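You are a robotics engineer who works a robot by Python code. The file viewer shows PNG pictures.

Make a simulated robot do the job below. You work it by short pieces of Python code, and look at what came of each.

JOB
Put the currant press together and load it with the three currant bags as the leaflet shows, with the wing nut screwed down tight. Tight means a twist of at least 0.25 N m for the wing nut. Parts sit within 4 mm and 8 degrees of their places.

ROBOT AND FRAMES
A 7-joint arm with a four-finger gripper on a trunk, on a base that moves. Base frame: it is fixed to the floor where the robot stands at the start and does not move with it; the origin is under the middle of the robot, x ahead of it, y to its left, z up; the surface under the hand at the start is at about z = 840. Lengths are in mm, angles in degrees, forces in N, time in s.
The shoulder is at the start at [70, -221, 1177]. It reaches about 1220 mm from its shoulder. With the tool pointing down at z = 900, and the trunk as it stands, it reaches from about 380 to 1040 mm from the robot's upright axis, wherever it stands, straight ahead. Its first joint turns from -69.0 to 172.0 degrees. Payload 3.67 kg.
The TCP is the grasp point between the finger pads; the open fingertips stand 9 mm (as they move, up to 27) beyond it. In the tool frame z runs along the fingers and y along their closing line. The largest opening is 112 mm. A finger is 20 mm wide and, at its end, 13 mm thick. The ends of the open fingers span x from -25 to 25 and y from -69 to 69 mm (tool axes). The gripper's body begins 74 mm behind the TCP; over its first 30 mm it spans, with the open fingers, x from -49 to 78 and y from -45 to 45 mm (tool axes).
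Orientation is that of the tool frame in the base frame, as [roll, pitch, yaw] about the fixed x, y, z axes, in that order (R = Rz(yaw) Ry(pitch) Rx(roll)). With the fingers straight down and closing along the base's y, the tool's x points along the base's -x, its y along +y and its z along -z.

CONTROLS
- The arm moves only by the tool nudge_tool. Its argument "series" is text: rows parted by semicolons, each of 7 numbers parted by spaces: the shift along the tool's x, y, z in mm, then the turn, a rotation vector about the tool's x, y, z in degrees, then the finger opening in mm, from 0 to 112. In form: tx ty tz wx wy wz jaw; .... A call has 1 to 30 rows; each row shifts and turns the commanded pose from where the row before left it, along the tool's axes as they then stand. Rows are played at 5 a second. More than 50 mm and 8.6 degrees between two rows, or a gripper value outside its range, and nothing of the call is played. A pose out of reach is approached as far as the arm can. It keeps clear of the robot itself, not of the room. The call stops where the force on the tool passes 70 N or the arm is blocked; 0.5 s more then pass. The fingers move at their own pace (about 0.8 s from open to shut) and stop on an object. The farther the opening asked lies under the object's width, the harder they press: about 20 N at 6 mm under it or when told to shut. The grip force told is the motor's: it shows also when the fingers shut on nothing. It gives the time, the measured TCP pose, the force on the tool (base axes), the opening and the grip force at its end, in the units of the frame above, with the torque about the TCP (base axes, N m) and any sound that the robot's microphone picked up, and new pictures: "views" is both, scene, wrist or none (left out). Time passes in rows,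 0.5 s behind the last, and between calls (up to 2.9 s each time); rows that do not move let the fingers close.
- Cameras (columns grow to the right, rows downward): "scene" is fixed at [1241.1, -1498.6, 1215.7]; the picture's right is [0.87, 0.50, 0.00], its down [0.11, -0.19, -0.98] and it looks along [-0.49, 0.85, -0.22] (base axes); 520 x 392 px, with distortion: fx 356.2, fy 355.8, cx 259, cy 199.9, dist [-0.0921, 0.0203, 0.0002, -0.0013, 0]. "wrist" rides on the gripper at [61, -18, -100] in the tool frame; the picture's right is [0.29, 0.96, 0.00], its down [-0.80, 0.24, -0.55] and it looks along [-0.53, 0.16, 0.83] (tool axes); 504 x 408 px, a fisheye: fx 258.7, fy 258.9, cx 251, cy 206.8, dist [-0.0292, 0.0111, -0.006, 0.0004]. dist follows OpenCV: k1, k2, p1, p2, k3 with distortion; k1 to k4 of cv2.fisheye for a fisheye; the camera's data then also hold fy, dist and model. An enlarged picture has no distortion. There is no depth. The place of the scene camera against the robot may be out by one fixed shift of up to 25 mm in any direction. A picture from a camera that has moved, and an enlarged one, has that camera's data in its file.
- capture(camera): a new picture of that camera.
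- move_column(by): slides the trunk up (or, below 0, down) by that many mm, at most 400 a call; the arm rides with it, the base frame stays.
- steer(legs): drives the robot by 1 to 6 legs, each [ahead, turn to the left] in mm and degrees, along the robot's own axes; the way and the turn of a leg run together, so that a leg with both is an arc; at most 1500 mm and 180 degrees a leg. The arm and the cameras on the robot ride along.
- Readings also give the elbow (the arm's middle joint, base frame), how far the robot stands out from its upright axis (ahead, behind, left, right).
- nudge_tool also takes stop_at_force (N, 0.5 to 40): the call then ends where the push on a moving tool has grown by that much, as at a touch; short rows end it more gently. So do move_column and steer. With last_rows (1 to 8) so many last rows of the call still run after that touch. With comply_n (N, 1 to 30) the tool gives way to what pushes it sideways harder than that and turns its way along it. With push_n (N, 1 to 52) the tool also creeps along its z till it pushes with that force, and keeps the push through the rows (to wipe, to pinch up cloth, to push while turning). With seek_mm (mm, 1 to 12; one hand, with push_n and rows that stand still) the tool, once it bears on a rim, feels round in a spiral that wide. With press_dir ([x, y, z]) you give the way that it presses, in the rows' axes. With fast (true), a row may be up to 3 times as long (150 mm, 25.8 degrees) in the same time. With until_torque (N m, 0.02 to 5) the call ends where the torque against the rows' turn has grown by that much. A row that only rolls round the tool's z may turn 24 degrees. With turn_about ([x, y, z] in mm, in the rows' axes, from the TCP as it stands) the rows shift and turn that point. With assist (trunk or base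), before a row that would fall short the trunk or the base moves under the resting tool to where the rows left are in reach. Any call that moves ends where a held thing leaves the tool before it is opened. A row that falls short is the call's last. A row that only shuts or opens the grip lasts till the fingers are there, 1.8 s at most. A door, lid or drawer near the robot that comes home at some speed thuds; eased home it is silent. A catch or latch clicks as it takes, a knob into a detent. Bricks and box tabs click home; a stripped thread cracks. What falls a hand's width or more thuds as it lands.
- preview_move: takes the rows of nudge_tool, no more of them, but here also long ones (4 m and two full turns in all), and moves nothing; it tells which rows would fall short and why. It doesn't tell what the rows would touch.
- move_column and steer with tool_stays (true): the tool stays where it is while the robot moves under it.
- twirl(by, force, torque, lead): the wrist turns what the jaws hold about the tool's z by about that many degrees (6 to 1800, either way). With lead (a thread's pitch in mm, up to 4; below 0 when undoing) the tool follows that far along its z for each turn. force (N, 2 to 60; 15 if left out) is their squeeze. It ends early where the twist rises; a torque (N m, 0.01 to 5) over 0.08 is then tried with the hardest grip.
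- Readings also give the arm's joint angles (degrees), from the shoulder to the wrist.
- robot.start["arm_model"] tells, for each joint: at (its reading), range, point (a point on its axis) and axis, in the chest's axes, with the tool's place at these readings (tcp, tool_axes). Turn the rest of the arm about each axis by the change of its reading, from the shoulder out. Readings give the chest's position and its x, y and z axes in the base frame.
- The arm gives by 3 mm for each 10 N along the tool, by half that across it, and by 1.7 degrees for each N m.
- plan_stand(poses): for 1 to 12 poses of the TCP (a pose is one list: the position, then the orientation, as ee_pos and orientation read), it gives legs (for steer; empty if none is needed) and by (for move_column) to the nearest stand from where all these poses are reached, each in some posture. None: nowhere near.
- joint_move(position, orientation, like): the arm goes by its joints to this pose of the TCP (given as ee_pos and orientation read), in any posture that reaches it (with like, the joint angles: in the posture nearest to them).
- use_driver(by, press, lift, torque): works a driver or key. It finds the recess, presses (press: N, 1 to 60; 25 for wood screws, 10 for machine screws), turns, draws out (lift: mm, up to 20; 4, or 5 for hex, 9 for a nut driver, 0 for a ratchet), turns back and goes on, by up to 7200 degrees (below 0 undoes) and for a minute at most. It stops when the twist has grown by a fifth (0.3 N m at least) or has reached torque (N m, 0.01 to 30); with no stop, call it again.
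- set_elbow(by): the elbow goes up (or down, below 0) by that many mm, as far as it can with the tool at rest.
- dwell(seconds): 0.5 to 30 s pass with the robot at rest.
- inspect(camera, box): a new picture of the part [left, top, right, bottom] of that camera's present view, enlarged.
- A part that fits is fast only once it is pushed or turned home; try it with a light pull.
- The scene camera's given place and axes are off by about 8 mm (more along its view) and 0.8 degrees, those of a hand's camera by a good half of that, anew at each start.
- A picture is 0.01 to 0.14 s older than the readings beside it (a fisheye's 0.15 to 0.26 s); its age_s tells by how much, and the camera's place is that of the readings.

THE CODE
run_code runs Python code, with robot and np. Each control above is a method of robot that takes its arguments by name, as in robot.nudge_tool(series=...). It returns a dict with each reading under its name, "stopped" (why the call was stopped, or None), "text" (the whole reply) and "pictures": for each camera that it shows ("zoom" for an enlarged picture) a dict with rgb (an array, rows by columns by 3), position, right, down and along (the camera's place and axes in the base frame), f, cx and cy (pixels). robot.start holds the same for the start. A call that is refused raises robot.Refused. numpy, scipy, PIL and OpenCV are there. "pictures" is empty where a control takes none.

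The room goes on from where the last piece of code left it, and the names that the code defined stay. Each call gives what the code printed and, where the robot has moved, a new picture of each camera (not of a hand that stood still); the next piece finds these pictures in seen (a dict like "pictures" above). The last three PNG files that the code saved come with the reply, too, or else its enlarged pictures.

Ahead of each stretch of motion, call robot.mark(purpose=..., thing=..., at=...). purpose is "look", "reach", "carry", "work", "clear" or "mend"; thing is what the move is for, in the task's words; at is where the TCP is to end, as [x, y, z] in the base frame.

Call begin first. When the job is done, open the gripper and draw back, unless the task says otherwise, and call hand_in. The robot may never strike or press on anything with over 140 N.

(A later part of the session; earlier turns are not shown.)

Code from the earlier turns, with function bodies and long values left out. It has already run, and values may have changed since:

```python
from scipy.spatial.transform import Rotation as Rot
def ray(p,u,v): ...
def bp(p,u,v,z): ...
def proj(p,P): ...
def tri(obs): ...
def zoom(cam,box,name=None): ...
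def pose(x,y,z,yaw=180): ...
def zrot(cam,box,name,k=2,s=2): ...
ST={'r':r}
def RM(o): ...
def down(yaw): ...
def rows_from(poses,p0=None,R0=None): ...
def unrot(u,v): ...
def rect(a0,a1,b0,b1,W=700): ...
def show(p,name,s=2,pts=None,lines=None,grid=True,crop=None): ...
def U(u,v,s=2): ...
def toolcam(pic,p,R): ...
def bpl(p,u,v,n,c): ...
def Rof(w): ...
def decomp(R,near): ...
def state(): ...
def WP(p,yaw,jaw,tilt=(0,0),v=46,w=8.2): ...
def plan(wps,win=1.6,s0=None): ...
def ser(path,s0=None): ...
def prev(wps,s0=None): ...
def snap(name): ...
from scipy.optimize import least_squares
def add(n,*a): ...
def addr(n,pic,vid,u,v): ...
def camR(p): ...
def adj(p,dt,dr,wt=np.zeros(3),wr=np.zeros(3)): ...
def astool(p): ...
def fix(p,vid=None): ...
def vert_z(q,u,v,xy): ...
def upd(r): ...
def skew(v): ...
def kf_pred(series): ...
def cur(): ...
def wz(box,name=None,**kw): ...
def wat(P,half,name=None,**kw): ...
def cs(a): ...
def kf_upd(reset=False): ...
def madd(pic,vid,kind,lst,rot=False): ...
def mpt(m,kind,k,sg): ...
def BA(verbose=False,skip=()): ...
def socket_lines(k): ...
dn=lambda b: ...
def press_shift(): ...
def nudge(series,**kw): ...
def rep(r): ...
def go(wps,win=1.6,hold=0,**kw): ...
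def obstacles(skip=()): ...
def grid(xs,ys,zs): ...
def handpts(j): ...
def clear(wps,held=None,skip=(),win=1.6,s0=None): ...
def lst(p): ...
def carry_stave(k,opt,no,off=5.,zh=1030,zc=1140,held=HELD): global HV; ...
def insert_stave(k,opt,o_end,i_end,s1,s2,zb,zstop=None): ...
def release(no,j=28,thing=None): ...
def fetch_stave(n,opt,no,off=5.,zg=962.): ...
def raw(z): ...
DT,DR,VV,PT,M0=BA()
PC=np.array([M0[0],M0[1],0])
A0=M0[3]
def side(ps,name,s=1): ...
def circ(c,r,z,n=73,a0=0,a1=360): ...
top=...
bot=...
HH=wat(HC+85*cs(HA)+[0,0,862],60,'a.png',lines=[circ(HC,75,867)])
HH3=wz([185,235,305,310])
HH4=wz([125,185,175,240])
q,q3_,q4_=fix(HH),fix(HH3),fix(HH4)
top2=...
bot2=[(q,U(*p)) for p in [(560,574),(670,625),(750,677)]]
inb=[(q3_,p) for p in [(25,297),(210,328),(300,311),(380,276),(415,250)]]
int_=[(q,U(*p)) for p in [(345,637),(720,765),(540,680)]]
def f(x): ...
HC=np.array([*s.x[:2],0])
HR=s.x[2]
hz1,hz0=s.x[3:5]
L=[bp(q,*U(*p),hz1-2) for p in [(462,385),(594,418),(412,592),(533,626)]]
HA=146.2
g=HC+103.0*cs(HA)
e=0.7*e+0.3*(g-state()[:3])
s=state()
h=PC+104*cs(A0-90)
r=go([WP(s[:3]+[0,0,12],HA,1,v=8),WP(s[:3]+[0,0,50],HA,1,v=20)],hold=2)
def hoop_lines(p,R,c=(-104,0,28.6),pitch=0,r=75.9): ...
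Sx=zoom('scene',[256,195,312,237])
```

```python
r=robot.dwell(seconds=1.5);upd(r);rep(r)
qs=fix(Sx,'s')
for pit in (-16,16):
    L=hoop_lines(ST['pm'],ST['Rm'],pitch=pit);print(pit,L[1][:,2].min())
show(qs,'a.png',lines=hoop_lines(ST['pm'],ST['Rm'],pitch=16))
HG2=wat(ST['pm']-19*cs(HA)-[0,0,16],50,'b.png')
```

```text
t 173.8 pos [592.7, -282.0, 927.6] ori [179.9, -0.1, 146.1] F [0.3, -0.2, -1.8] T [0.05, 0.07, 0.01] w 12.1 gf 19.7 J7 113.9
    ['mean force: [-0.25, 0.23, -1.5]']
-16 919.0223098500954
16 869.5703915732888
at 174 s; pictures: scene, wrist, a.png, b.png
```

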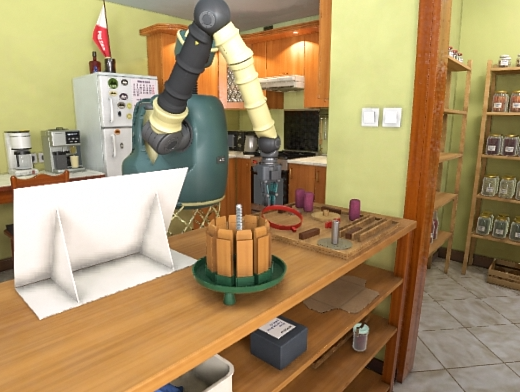

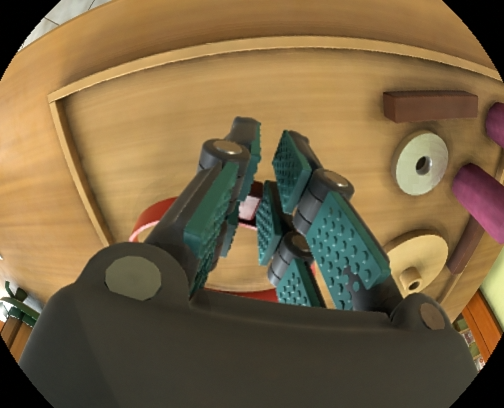

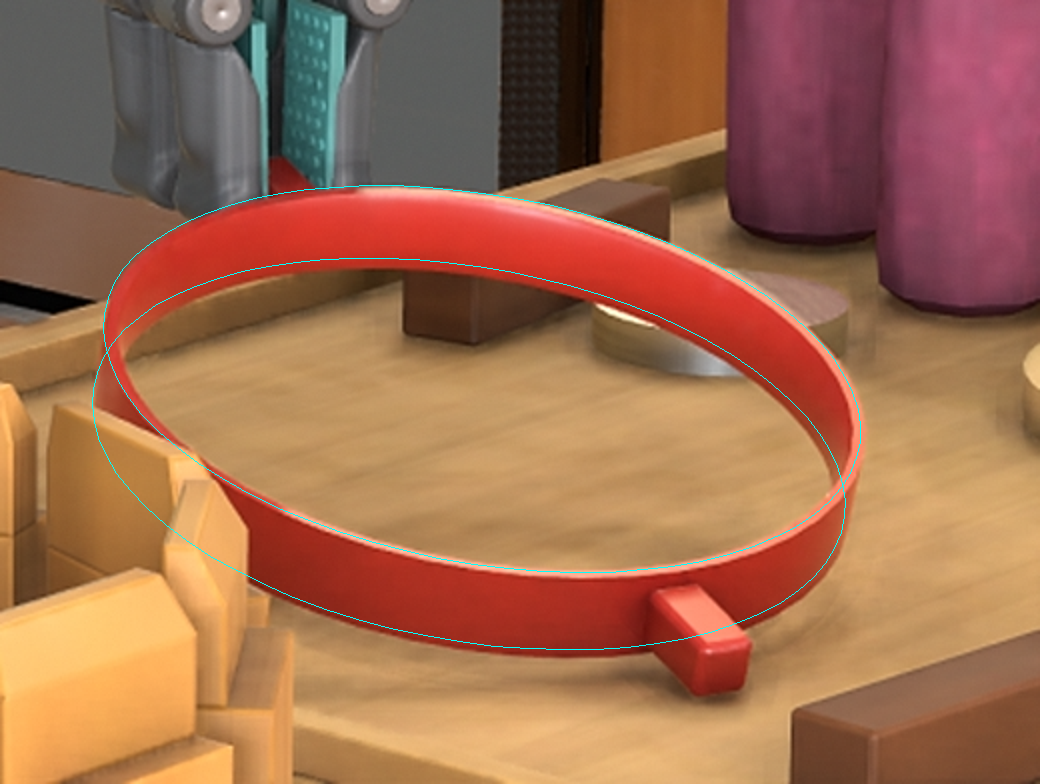

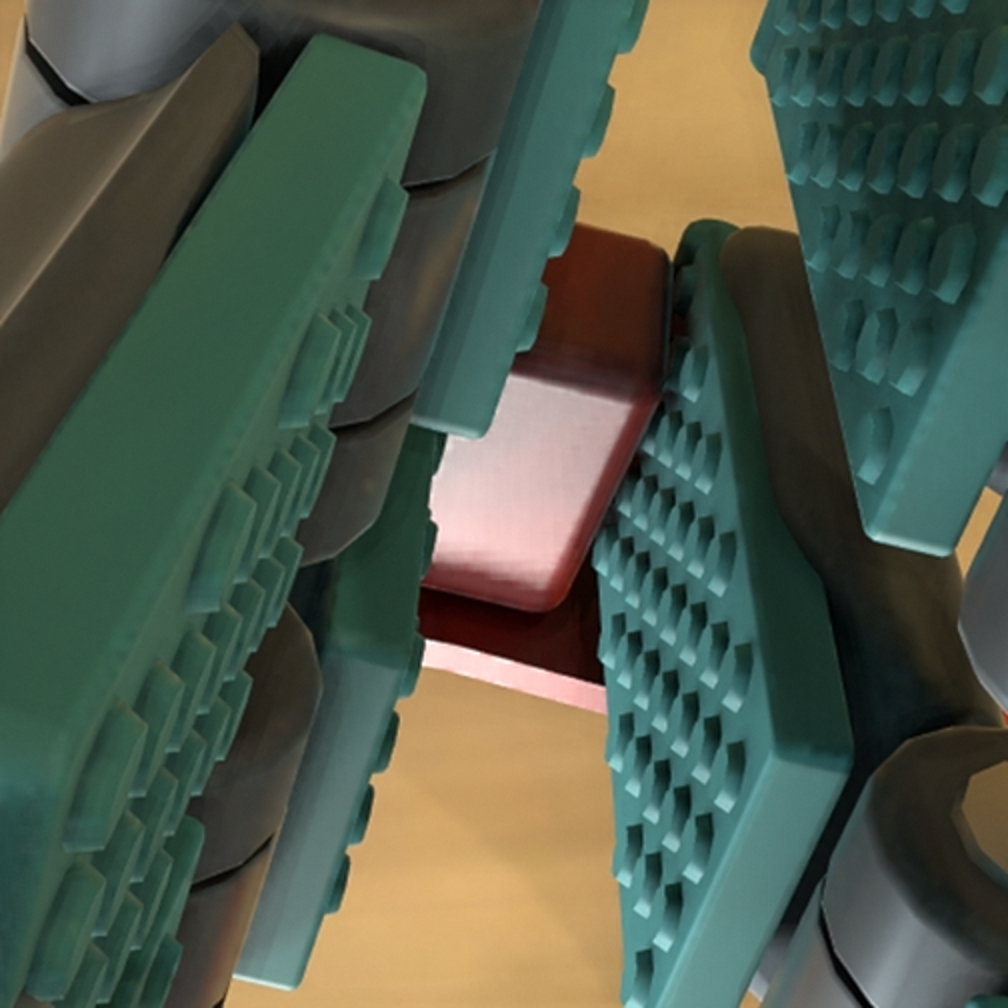

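```python
s=state()
robot.mark(purpose='mend',thing='hoop',at=lst([s[0],s[1],878]))
r=go([WP([s[0],s[1],890],s[3],1,v=10),WP([s[0],s[1],878.5],s[3],1,v=5)],win=1.0,stop_at_force=12)
r=nudge('0 0 0 0 0 0 24');ST['jaw']=24
s=state();PH=HA-8;g=HC+82.9*cs(PH)
robot.mark(purpose='mend',thing='hoop',at=lst([g[0],g[1],881]))
r=go([WP([s[0],s[1],912],s[3],26,v=20),WP([g[0],g[1],918],PH+90,42)])
HH=wat(HC+85*cs(HA)+[0,0,862],60,'a.png',lines=[circ(HC,HR,hz1)])
HH3=wz([20,20,200,250],'b.png',lines=[circ(HC,HR,hz1),circ(HC,73,hz0)])
```

```text
t 176.2 pos [593.0, -281.2, 878.8] ori [179.8, 0.1, 146.1] F [1.1, 0.2, -0.9] T [-0.04, -0.07, 0.0] w 12.1 gf 19.2 J7 120.5
   innov [0.6 0.3 0.6] ['0.07', '-0.16', '-0.11']
t 176.8 pos [593.2, -281.5, 878.6] ori [179.8, 0.0, 146.1] F [0.5, 0.0, -0.1] T [-0.02, 0.01, 0.01] w 23.7 gf 0.1 J7 120.4
    ['mean force: [-0.24, -0.28, -0.21]']
   innov [ 0.6 -0.1  0.3] ['0.11', '-0.10', '-0.10']
t 179.9 pos [616.8, -282.9, 918.4] ori [180.0, -0.1, -131.8] F [0.2, 0.6, -0.1] T [0.04, -0.01, -0.03] w 41.6 gf 0.1 J7 36.3
   innov [-0.9 -0.1  0.5] ['-0.11', '0.12', '-0.03']
at 180 s; pictures: scene, wrist, a.png, b.png
```

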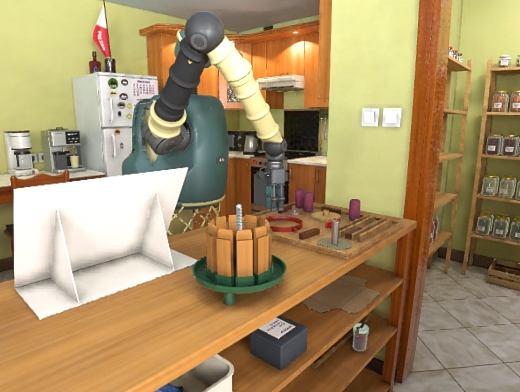

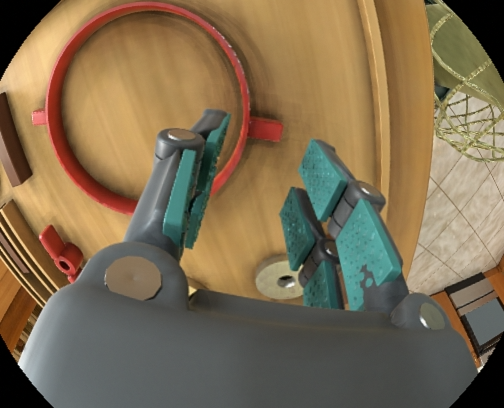

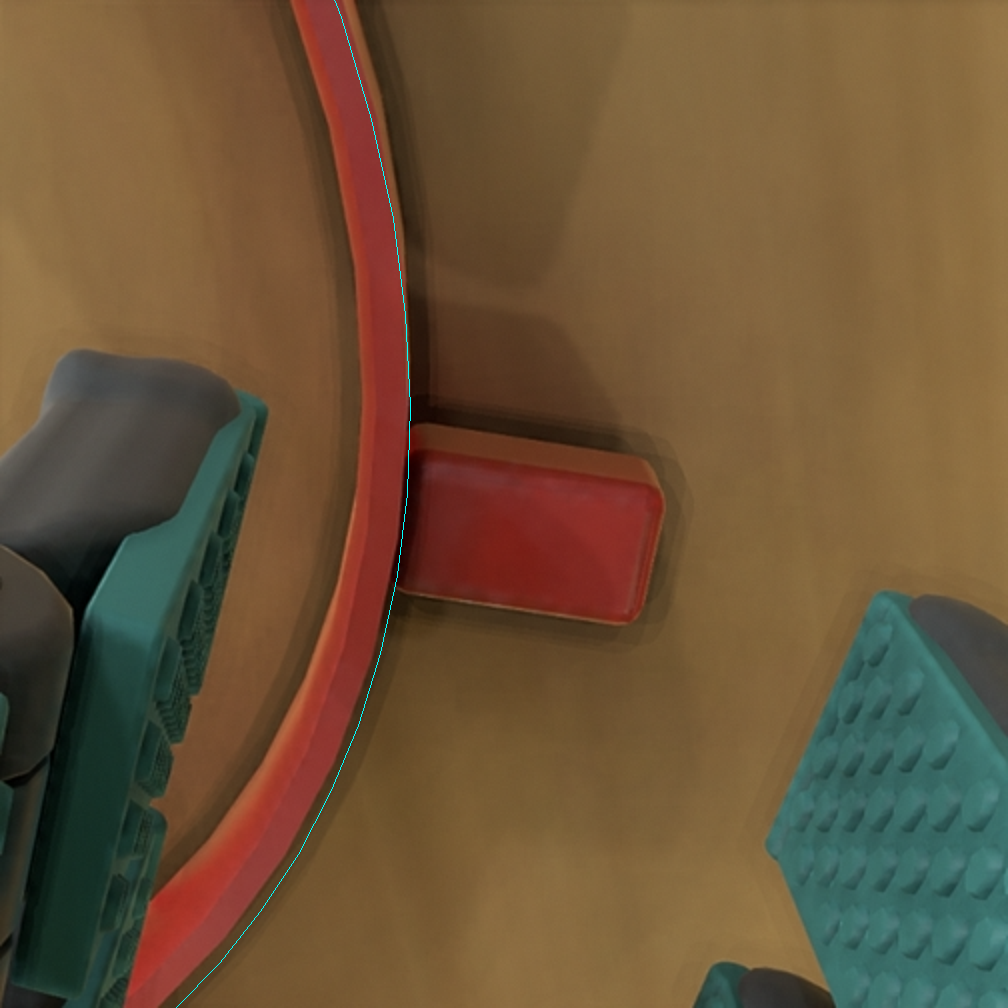

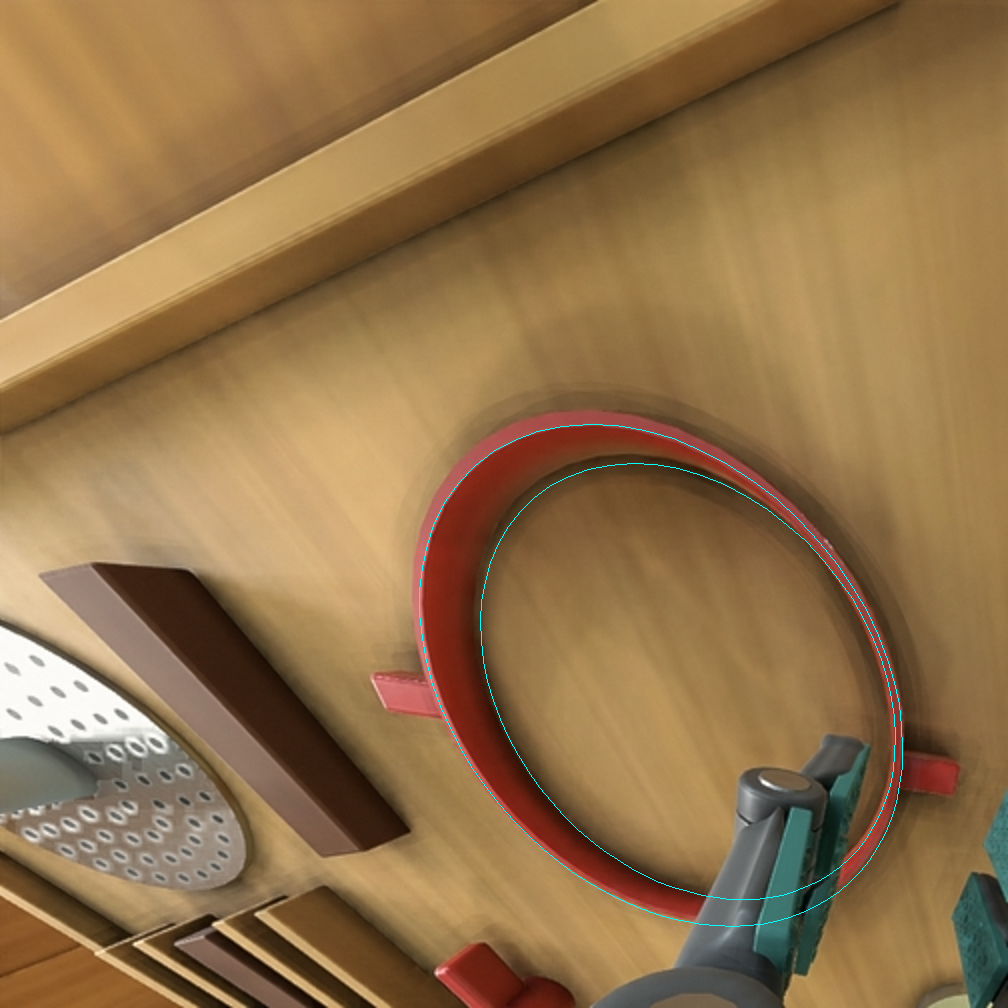

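```python
q,q3_=fix(HH),fix(HH3)
T=[(q3_,U(*p)) for p in [(590,411),(470,450),(415,560),(441,712),(520,828),(690,920),(720,447),(830,545)]]+[(q,U(*p)) for p in [(408,400),(396,585),(333,750),(160,1007),(385,170)]]
B=[(q3_,U(*p)) for p in [(630,455),(520,500),(476,620),(520,760),(620,865)]]
TI=[(q,U(*p)) for p in [(373,400),(362,270),(345,600),(290,770)]]
def f(x):
    rr=lambda L,z,r:[np.hypot(*(bp(q,*uv,z)[:2]-x[:2]))-r for q,uv in L]
    return rr(T,x[3],x[2])+rr(B,x[4],x[5])+rr(TI,x[3],x[6])+[(x[4]-850)/1,(x[3]-x[4]-18.5)/1,(x[5]-x[6])/0.5]
s=least_squares(f,[680,-339,77,868,851,74,74]);print(s.x,np.round(s.fun,1));HC=np.array([*s.x[:2],0]);HR=s.x[2];hz1,hz0=s.x[3:5]
for qq,p in [(q,(664,490)),(q,(640,625)),(q3_,(371,675)),(q3_,(387,712))]:
    d=bp(qq,*U(*p),hz1-3.5)-HC;print(round(np.hypot(*d[:2]),1),round(np.degrees(np.arctan2(d[1],d[0])),1))
V14=dict(block=raw(wz([0,85,45,195])),nut=raw(wz([30,215,95,290])),washer=raw(wz([245,245,315,310])))
d=(bp(q,*U(664,490),hz1-3.5)+bp(q,*U(640,625),hz1-3.5))/2-HC;HA=np.degrees(np.arctan2(d[1],d[0]));RL=np.hypot(*d[:2]);print(HA,RL)
PH=HA-8;ri=np.sqrt(s.x[6]**2-24.8**2);RG=(ri+RL*np.cos(np.radians(8))+0.6)/2;print(ri,RG)
g=HC+RG*cs(PH);g[2]=hz1-12+25.5
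r=go([WP([g[0],g[1],902],PH+90,42,v=10),WP(g,PH+90,42,v=10)],win=1.0)
e=g-ST['pm'];e=0.7*e+0.3*(g-state()[:3]);print(e,r['wrist_force']);assert np.linalg.norm(e)<4
s=state();r=go([WP(s[:3]+e,s[3],30,v=5),WP(s[:3]+e,s[3],0)],win=0.5,hold=2)
Sx=zoom('scene',[256,195,312,237]);show(Sx,'a.png')
HG=wat(HC+85*cs(HA)+[0,0,862],60,'b.png')
```

```text
[ 678.1 -339.9   75.8  867.4  849.9   73.1   72.9] [ 0.2  0.4 -0.1 -0.6 -0.2 -0.5  0.7  0.4 -0.   0.4 -0.6 -0.1 -0.1 -0.3 -0.5 -0.3 -0.4  2.1  0.2  0.  -0.5 -0.4 -0.1 -1.1  0.3]
96.6 149.8
97.0 143.2
96.0 -37.3
96.6 -30.7
146.44945157218552 96.68128398975155
68.57952769784235 82.45995803891445
t 181.2 pos [616.5, -286.4, 879.5] ori [179.9, -0.1, -131.4] F [0.2, -0.5, 0.1] T [-0.04, -0.03, 0.01] w 41.6 gf 0.1 J7 39.7
   innov [ 0.3 -0.8 -0.8] ['-0.02', '0.17', '0.13']
[-0.2  0.6  0.6] [0.2, -0.5, 0.1]
t 182.2 pos [616.1, -286.1, 880.0] ori [179.8, -0.1, -131.4] F [-0.8, 0.2, 0.2] T [0.03, -0.01, -0.03] w 29.2 gf 19.9 J7 39.7
    ['mean force: [-0.34, 0.1, -0.03]']
   innov [ 0.1 -0.9 -0.6] ['0.04', '0.22', '0.11']
at 182 s; pictures: scene, wrist, a.png, b.png
```

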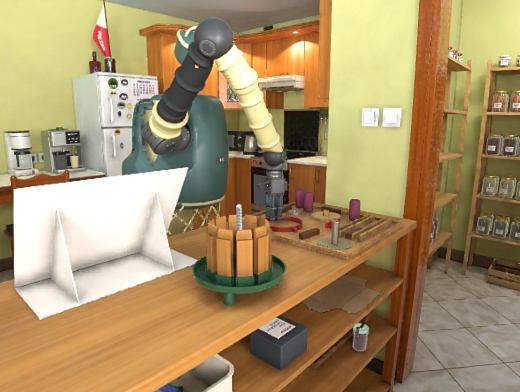

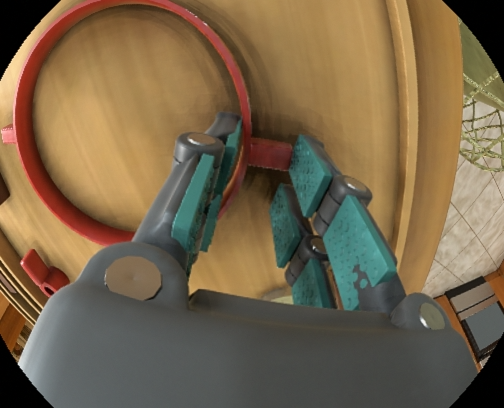

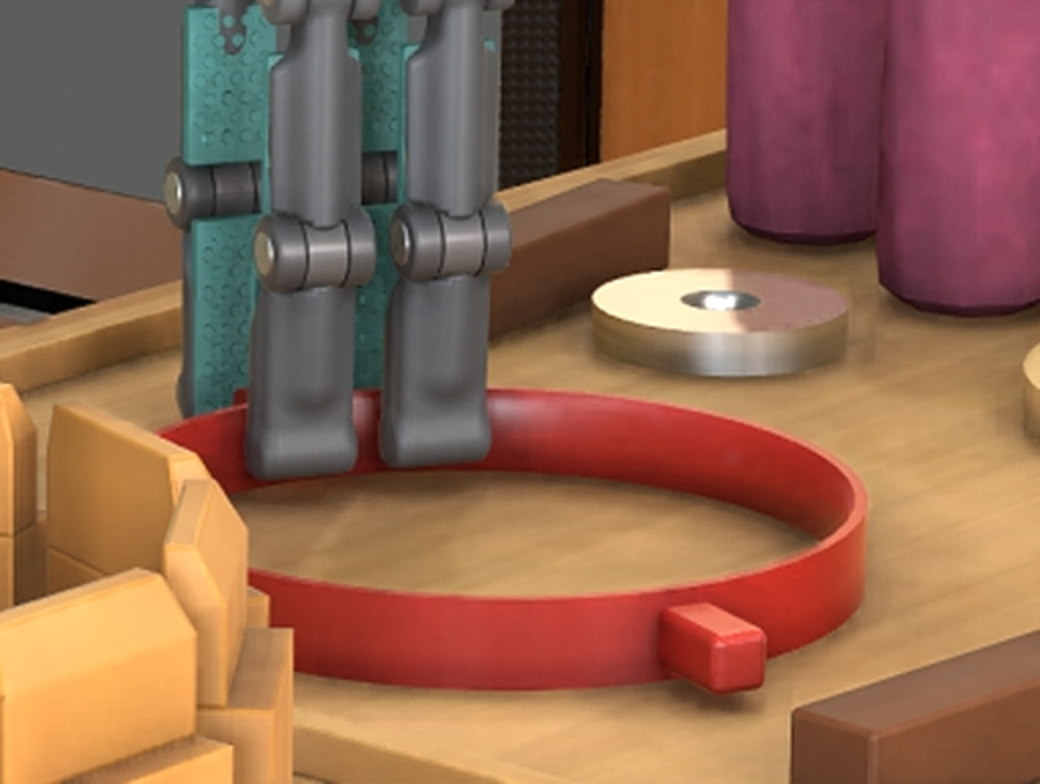

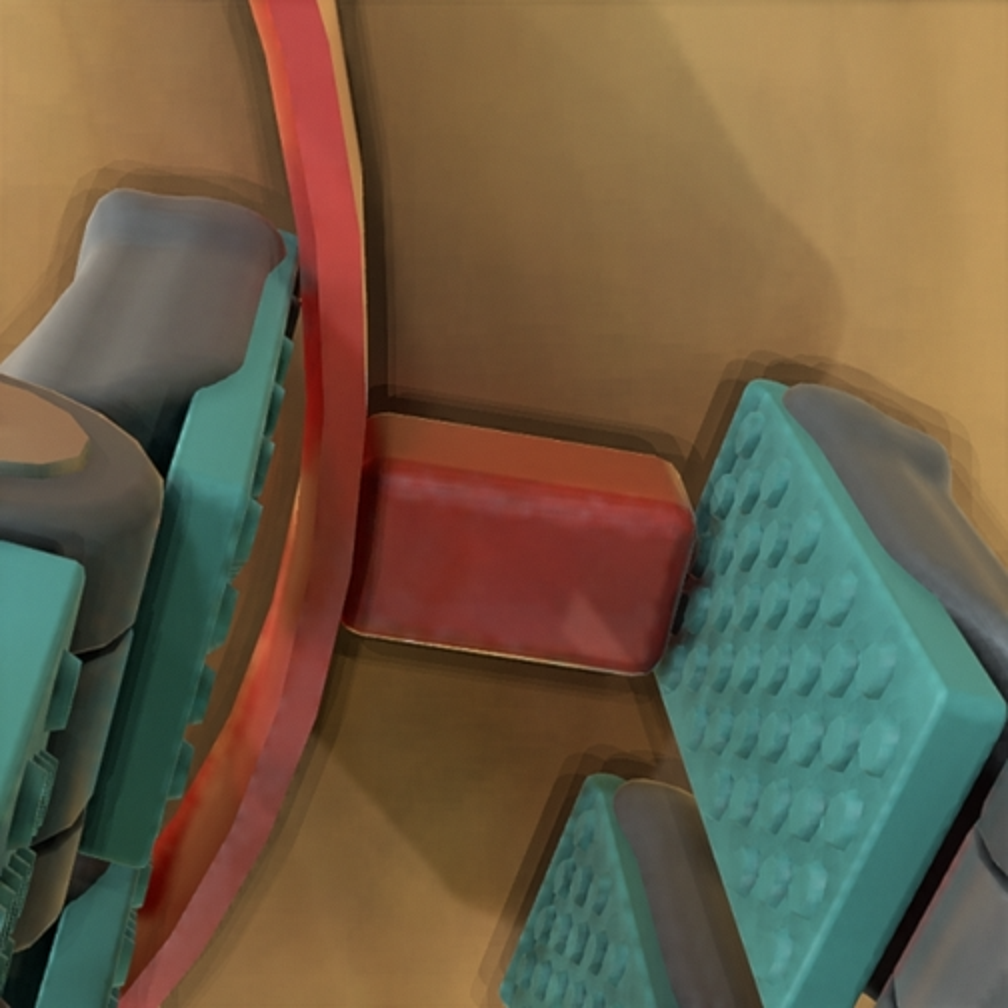

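```python
W_before=ST['w']['rgb'].copy()
HT=ST['Rm'].T@(HC+[0,0,hz0]-ST['pm']);print('hoop bottom centre in tool',HT)
s=state();h=PC+RG*cs(A0-90-8)
robot.mark(purpose='carry',thing='hoop',at=lst([h[0],h[1],1026]))
r=go([WP(s[:3]+[0,0,10],s[3],0,v=7),WP(s[:3]+[0,0,45],s[3],0,v=18)],hold=2)
def hoop_lines(p,R,c,roll=0):
    piv=np.array([0,0,20.]);Rp=Rot.from_rotvec([roll,0,0],degrees=True).as_matrix();out=[]
    for dz in (0,-17.5):
        P=np.array(circ(c,75.8,c[2]+dz));out.append(((P-piv)@Rp.T+piv)@R.T+p)
    return out
Sx=zoom('scene',[256,195,312,237]);show(fix(Sx,'s'),'a.png',lines=hoop_lines(ST['pm'],ST['Rm'],HT))
```

```text
hoop bottom centre in tool [ -0.3 -82.3  30.4]
t 184.1 pos [617.2, -284.4, 926.4] ori [179.8, 0.0, -131.4] F [0.0, -0.3, -3.1] T [0.17, 0.19, -0.01] w 29.2 gf 19.9 J7 35.2
    ['mean force: [0.02, -0.35, -2.39]']
   innov [ 0.7  0.3 -0. ] ['0.06', '0.11', '0.12']
at 184 s; pictures: scene, wrist, a.png
```

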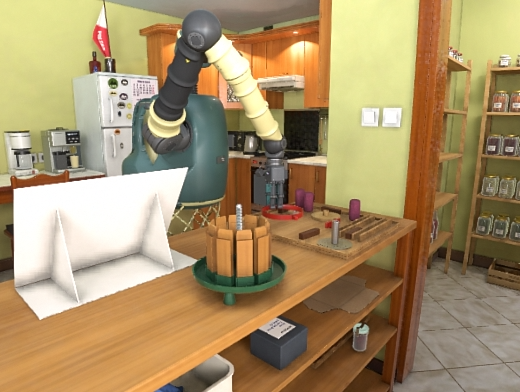

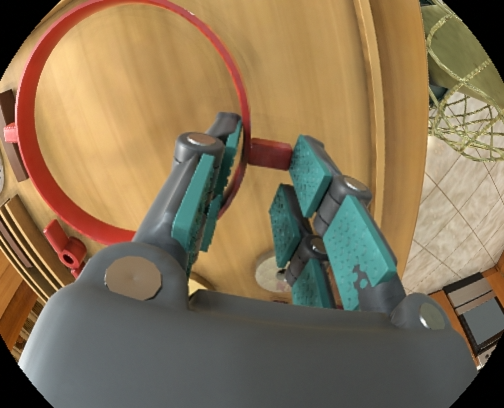

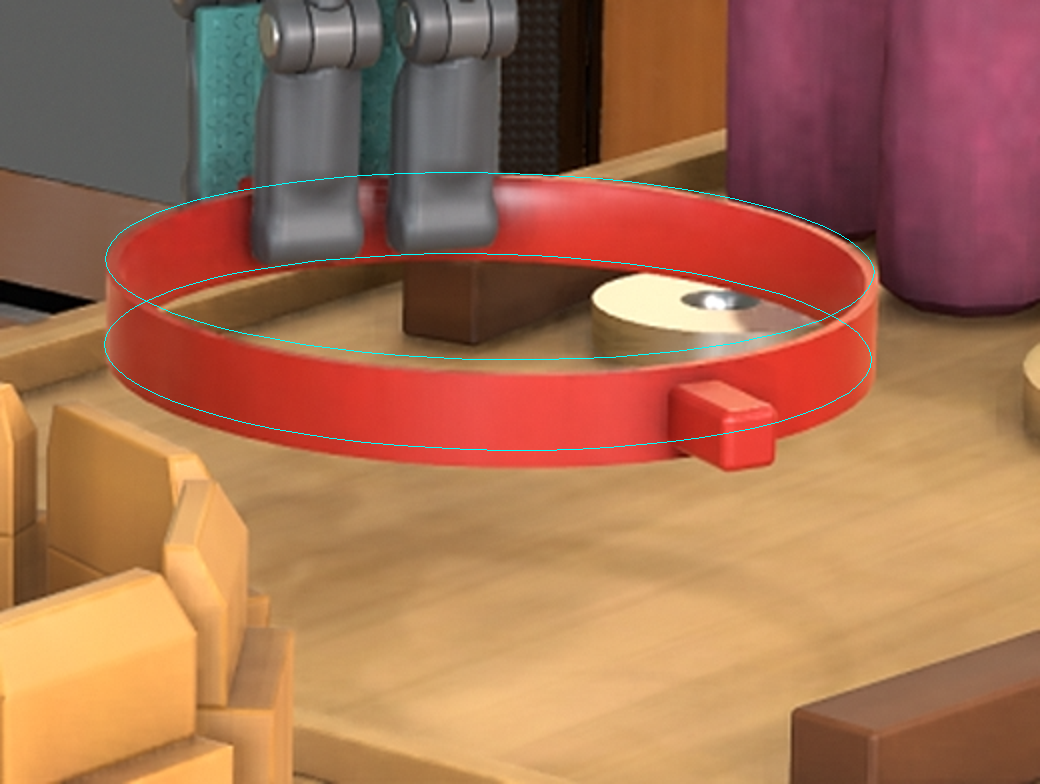

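```python
PHf=A0-90-8;yaw=PHf+90;h=PC+82.3*cs(PHf);s=state()
held=np.vstack([np.array(circ(HT,75.8,HT[2]+1,37)),np.array(circ(HT,73,HT[2]+1,37)),[[-13,-178,30]]])
w=[WP([s[0]+15,s[1]-30,1040],s[3]-10,0,v=30,w=5),WP([s[0]+70,s[1]-160,1100],s[3]-28,0,v=36,w=5),WP([h[0],h[1],1100],yaw,0,v=36,w=5),WP([h[0],h[1],1044],yaw,0,v=16)]
assert clear(w,held=held,win=3)>5
r=go(w,win=3)
qq=lambda z:fix(z)
tong=[[PC+71*cs(A0+36*k)+sg*16.7*cs(A0+36*k+90)+[0,0,992] for sg in (-1,1)] for k in range(10)]
HO=wz([15,0,265,250],'a.png',lines=hoop_lines(*cur(),HT)+tong)
Sx=zoom('scene',[200,190,280,260]);show(fix(Sx,'s'),'b.png',lines=hoop_lines(ST['pm'],ST['Rm'],HT))
```

```text
rows 24 clear {'k0': np.float64(12.6), 'k1': np.float64(12.6), 'k2': np.float64(12.6), 'k3': np.float64(12.6), 'k4': np.float64(12.6), 'k5': np.float64(12.6), 'k6': np.float64(12.6), 'k7': np.float64(12.6), 'k8': np.float64(12.6), 'k9': np.float64(12.6)}
t 189.9 pos [825.9, -735.1, 1046.3] ori [179.9, 0.3, 159.9] F [-0.7, 0.5, -2.9] T [0.18, -0.04, 0.03] w 29.2 gf 20.0 J7 35.9
   innov [-0.6  1.3  1.6] ['0.09', '-0.27', '0.24']
at 190 s; pictures: scene, wrist, a.png, b.png
```

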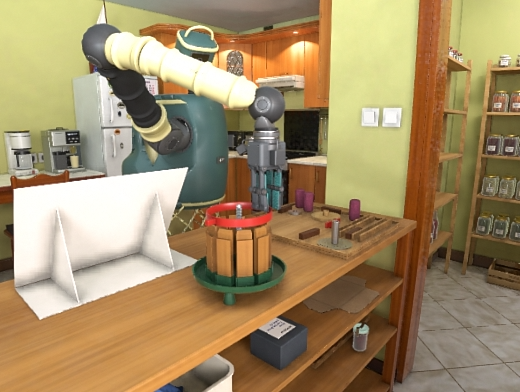

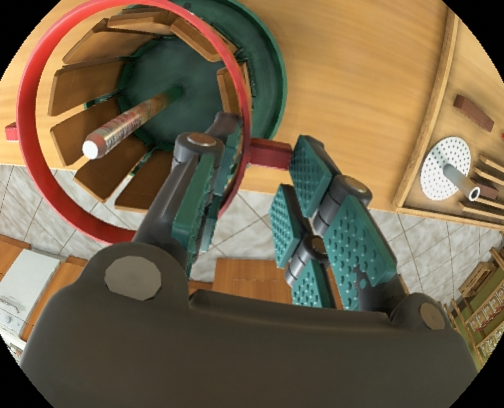

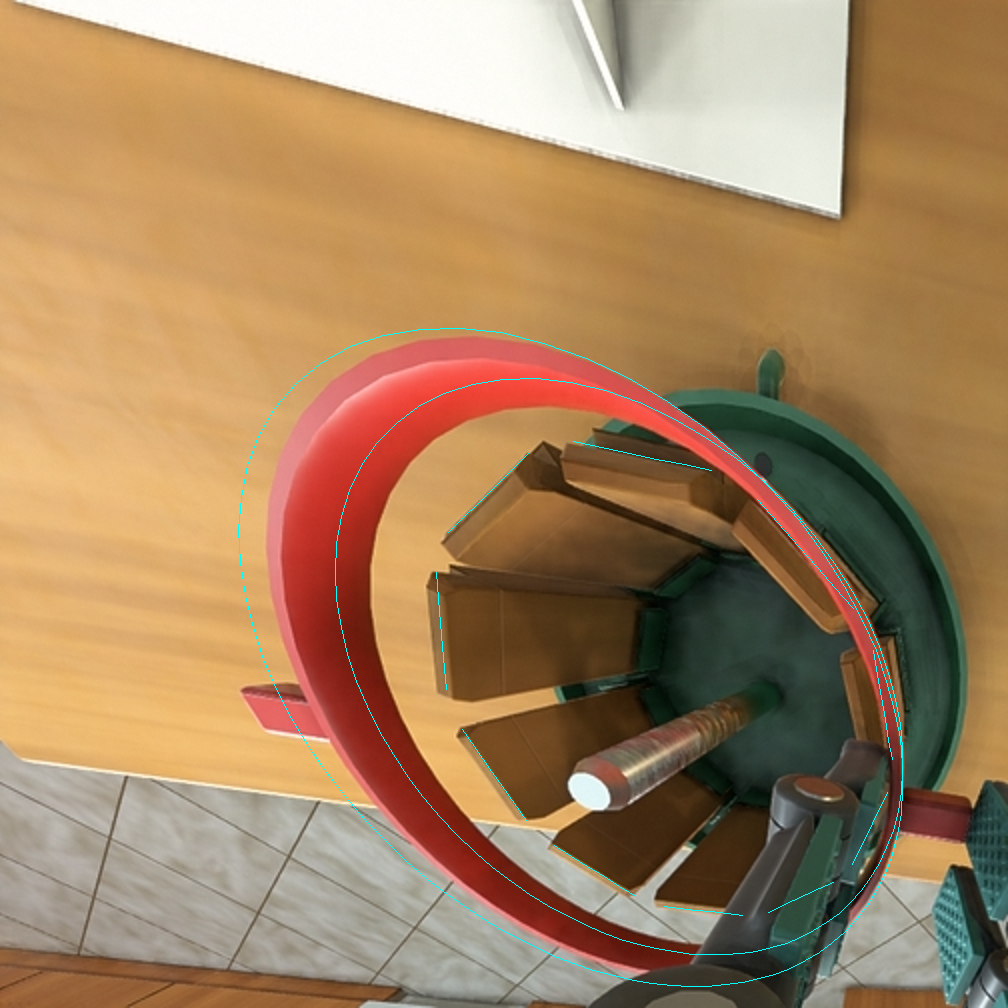

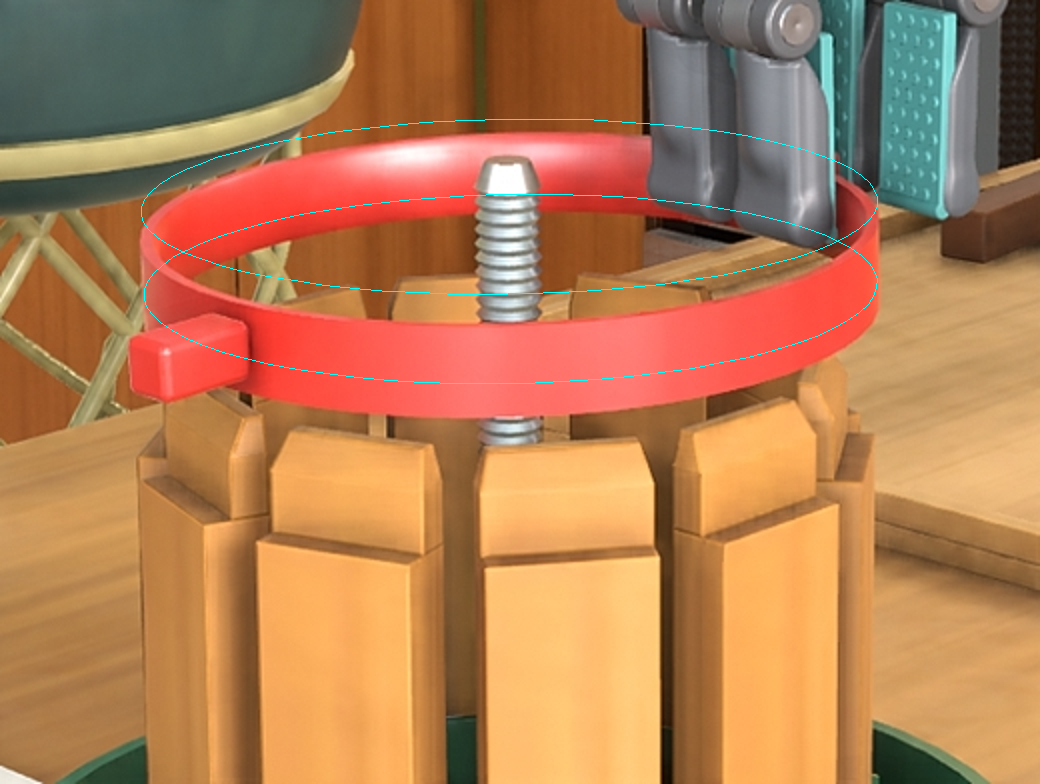

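```python
q=fix(HO);qs=fix(Sx,'s')
T=[(q,U(*p)) for p in [(450,337),(340,378),(280,460),(268,560),(300,682),(332,745),(420,865),(520,938),(630,975),(600,368),(700,421),(800,510),(903,770)]]
B=[(q,U(*p)) for p in [(540,406),(440,431),(381,510),(372,620),(420,760),(520,880),(650,938)]]
Ts=[(qs,U(*p)) for p in [(500,131),(300,161)]];Bs=[(qs,U(*p)) for p in [(460,417),(300,404),(700,398),(820,362)]]
def f(x):
    n=np.array([x[3],x[4],1.]);n/=np.linalg.norm(n);c=x[:3]
    def rr(L,h,r,w=1): return [w*(np.linalg.norm(bpl(q,*uv,n,n@c+h)-c-h*n)-r) for q,uv in L]
    return rr(T,17.8,75.8)+rr(B,0,73.0)+rr(Ts,17.8,75.8,0.1)+rr(Bs,0,75.8,0.1)
s_=least_squares(f,[798,-813,1012,0,0]);print(s_.x[:3],np.degrees(s_.x[3:]),np.round(s_.fun,1))
sp=bp(q,*U(589,790),M0[10]);print('spindle seen',sp,PC)
tl=[bp(q,*U(*p),999.5) for p in [(437,585),(452,698),(458,738),(520,820),(552,850),(630,895)]]
print([round(np.hypot(*(p-sp)[:2]),1) for p in tl])
print('scene centre line',proj(qs,[s_.x[:3]+[0,0,9],PC+[0,0,1022]])*2,(141+879)/2)
```

```text
[ 796.9 -812.8 1011.5] [-2.4 -0.4] [ 0.  -0.   0.  -0.4 -1.5 -1.8  1.1  1.6 -0.8 -0.5 -0.1  0.8  0.6  0.4  1.3  0.9 -0.1 -0.1  2.2 -0.9  0.7  0.   1.4  0.8  1.6  1.2]
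spindle seen [ 796.9 -814.8 1040.7] [ 797.6 -813.2    0. ]
[np.float64(65.3), np.float64(63.5), np.float64(66.8), np.float64(65.9), np.float64(66.4), np.float64(66.2)]
scene centre line [[506.5 254.3]
 [508.3 248.2]] 510.0
at 190 s; pictures: none, as the robot has not moved
```

```python
def circ3(c,n,r,N=360):
    n=n/np.linalg.norm(n);a=np.cross(n,[0,1,0]);a/=np.linalg.norm(a);b=np.cross(n,a);t=np.linspace(0,2*np.pi,N+1)
    return c+r*(np.outer(np.cos(t),a)+np.outer(np.sin(t),b))
def cdist(q,P,uv):
    L=proj(q,P);i=np.argmin(np.linalg.norm((L[:-1]+L[1:])/2-uv,axis=1));d=L[i+1]-L[i];d/=np.linalg.norm(d);e=np.array(uv)-L[i];return d[0]*e[1]-d[1]*e[0]
def f(x):
    n=np.array([x[3],x[4],1.]);n/=np.linalg.norm(n);c=x[:3]
    rr=lambda L,h,r,w=1:[w*cdist(q,circ3(c+h*n,n,r),uv) for q,uv in L]
    return rr(T,x[5],75.8)+rr(B,0,73.0)+rr(Ts,x[5],75.8,0.4)+rr(Bs,0,75.8,0.4)
s_=least_squares(f,[798,-813,1010,-0.016,-0.044,18],loss='soft_l1');print(s_.x[:3],np.degrees(s_.x[3:5]),s_.x[5],np.round(s_.fun,1))
n=np.array([*s_.x[3:5],1]);show(q,'a.png',lines=[circ3(s_.x[:3],n,73),circ3(s_.x[:3]+s_.x[5]*n,n,75.8)])
```

```text
[ 797.  -812.5 1011.8] [-1.1 -0.8] 17.021128331974193 [ 0.4 -0.2  0.3 -0.3 -1.1 -0.8  3.7  3.9  1.2 -1.3  0.5  2.7  0.7 -0.4  2.3  0.8 -0.8  0.5  3.6  0.3  0.6 -1.   3.2  2.6  3.7  3.5]
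at 190 s; pictures: a.png
```

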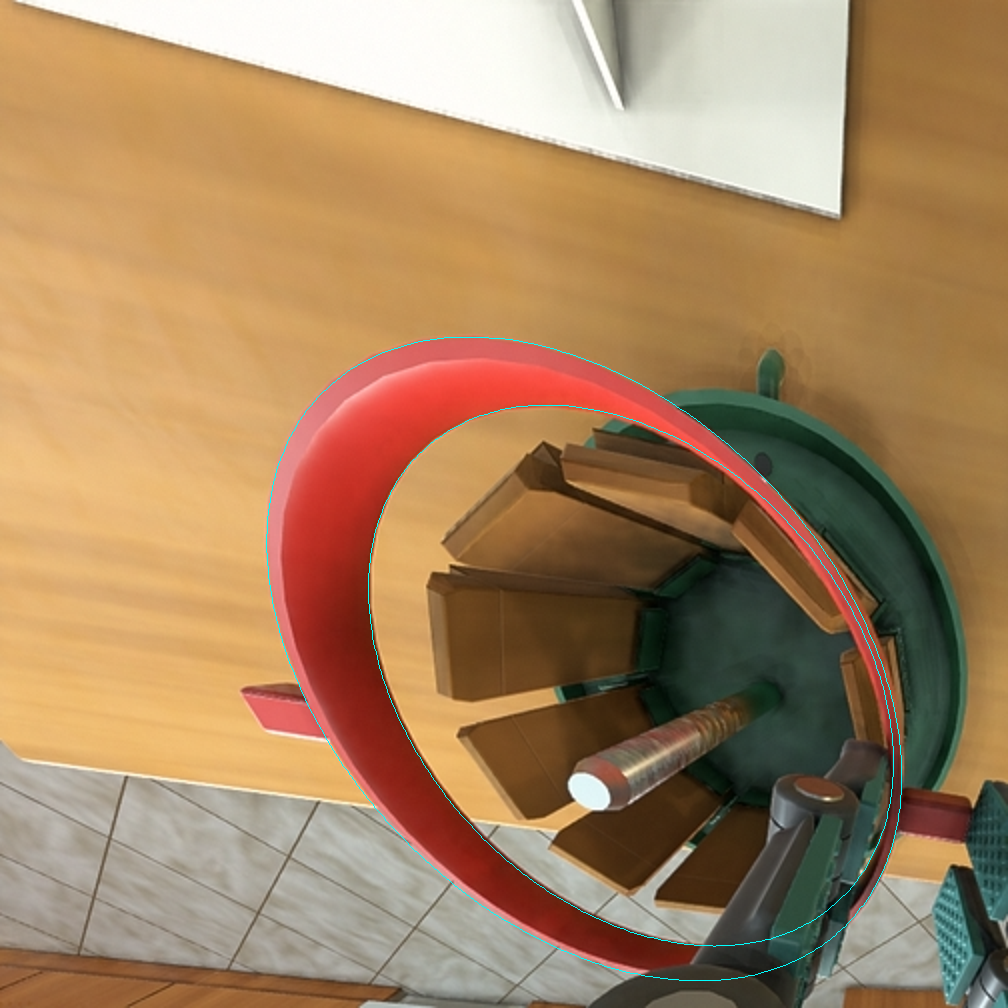

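```python
s=state()
r=go([WP([s[0],s[1]-1,s[2]-6],s[3],0,v=4),WP([s[0],s[1]-1,1022.5],s[3],0,v=3)],win=0.6,stop_at_force=6)
Sx=zoom('scene',[200,190,280,260]);show(Sx,'b.png')
HO=wz([15,0,265,250],'a.png')
```

```text
t 192.1 pos [827.9, -734.9, 1027.5] ori [179.9, 0.2, 159.9] F [0.2, -0.1, -0.8] T [0.19, -0.04, 0.0] w 29.2 gf 20.0 J7 35.8
    ["stopped in row 8: the force on the tool changed by as much as was asked; the commanded pose now lies on the row's line, as far along as the tool got"]
   innov [1.3 0.9 5.1] ['0.10', '-0.18', '0.26']
at 192 s; pictures: scene, wrist, b.png, a.png
```

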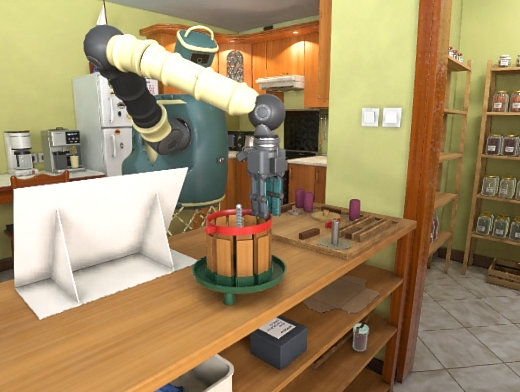

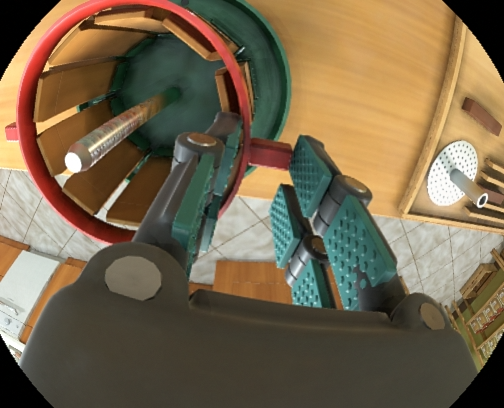

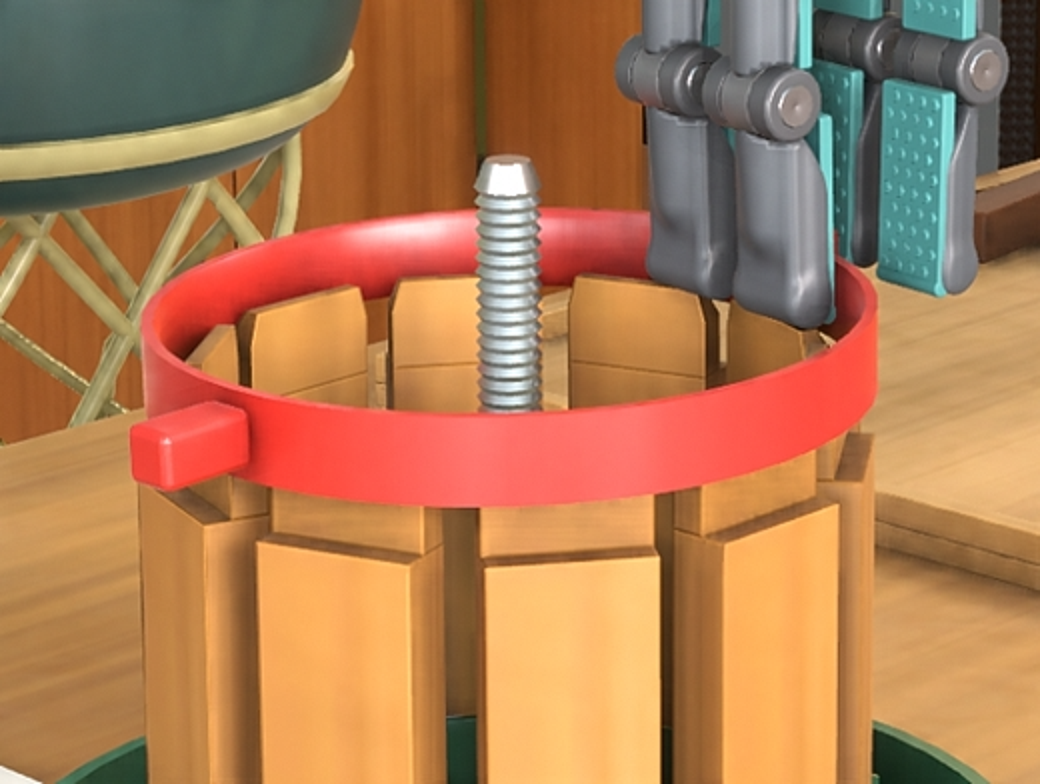

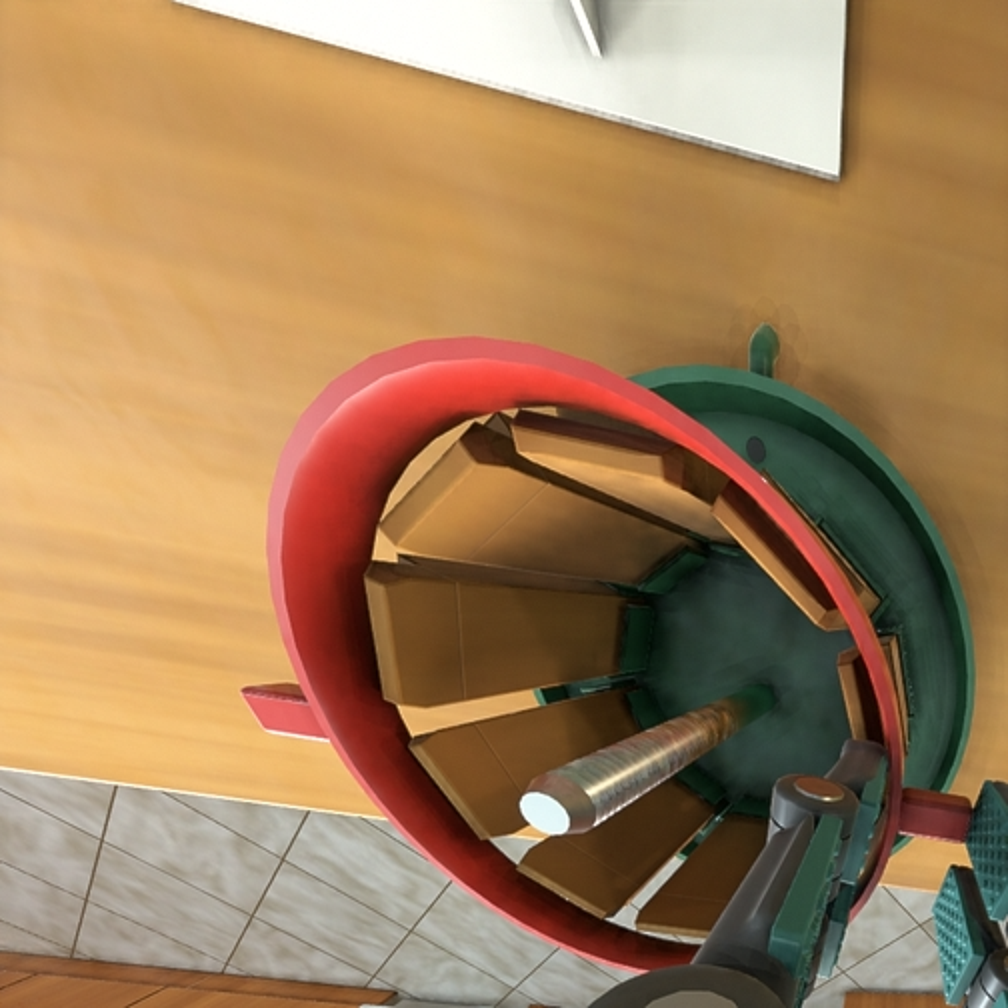

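```python
release(0,j=36,thing='hoop')
Sx=zoom('scene',[200,190,280,260]);show(Sx,'b.png')
HO=wz([15,0,265,250]);VP=raw(wz([420,130,504,215]));side([HO,VP],'a.png')
```

```text
t 193.1 pos [827.6, -734.8, 1027.3] ori [-180.0, 0.2, 159.9] F [1.0, 0.6, 1.2] T [-0.03, 0.1, 0.01] w 35.8 gf 0.3 J7 35.8
    ['mean force: [0.27, 0.04, 1.08]']
   innov [ 0.5 -0.8  0.1] ['-0.04', '-0.06', '0.17']
at 193 s; pictures: scene, wrist, b.png, a.png
```

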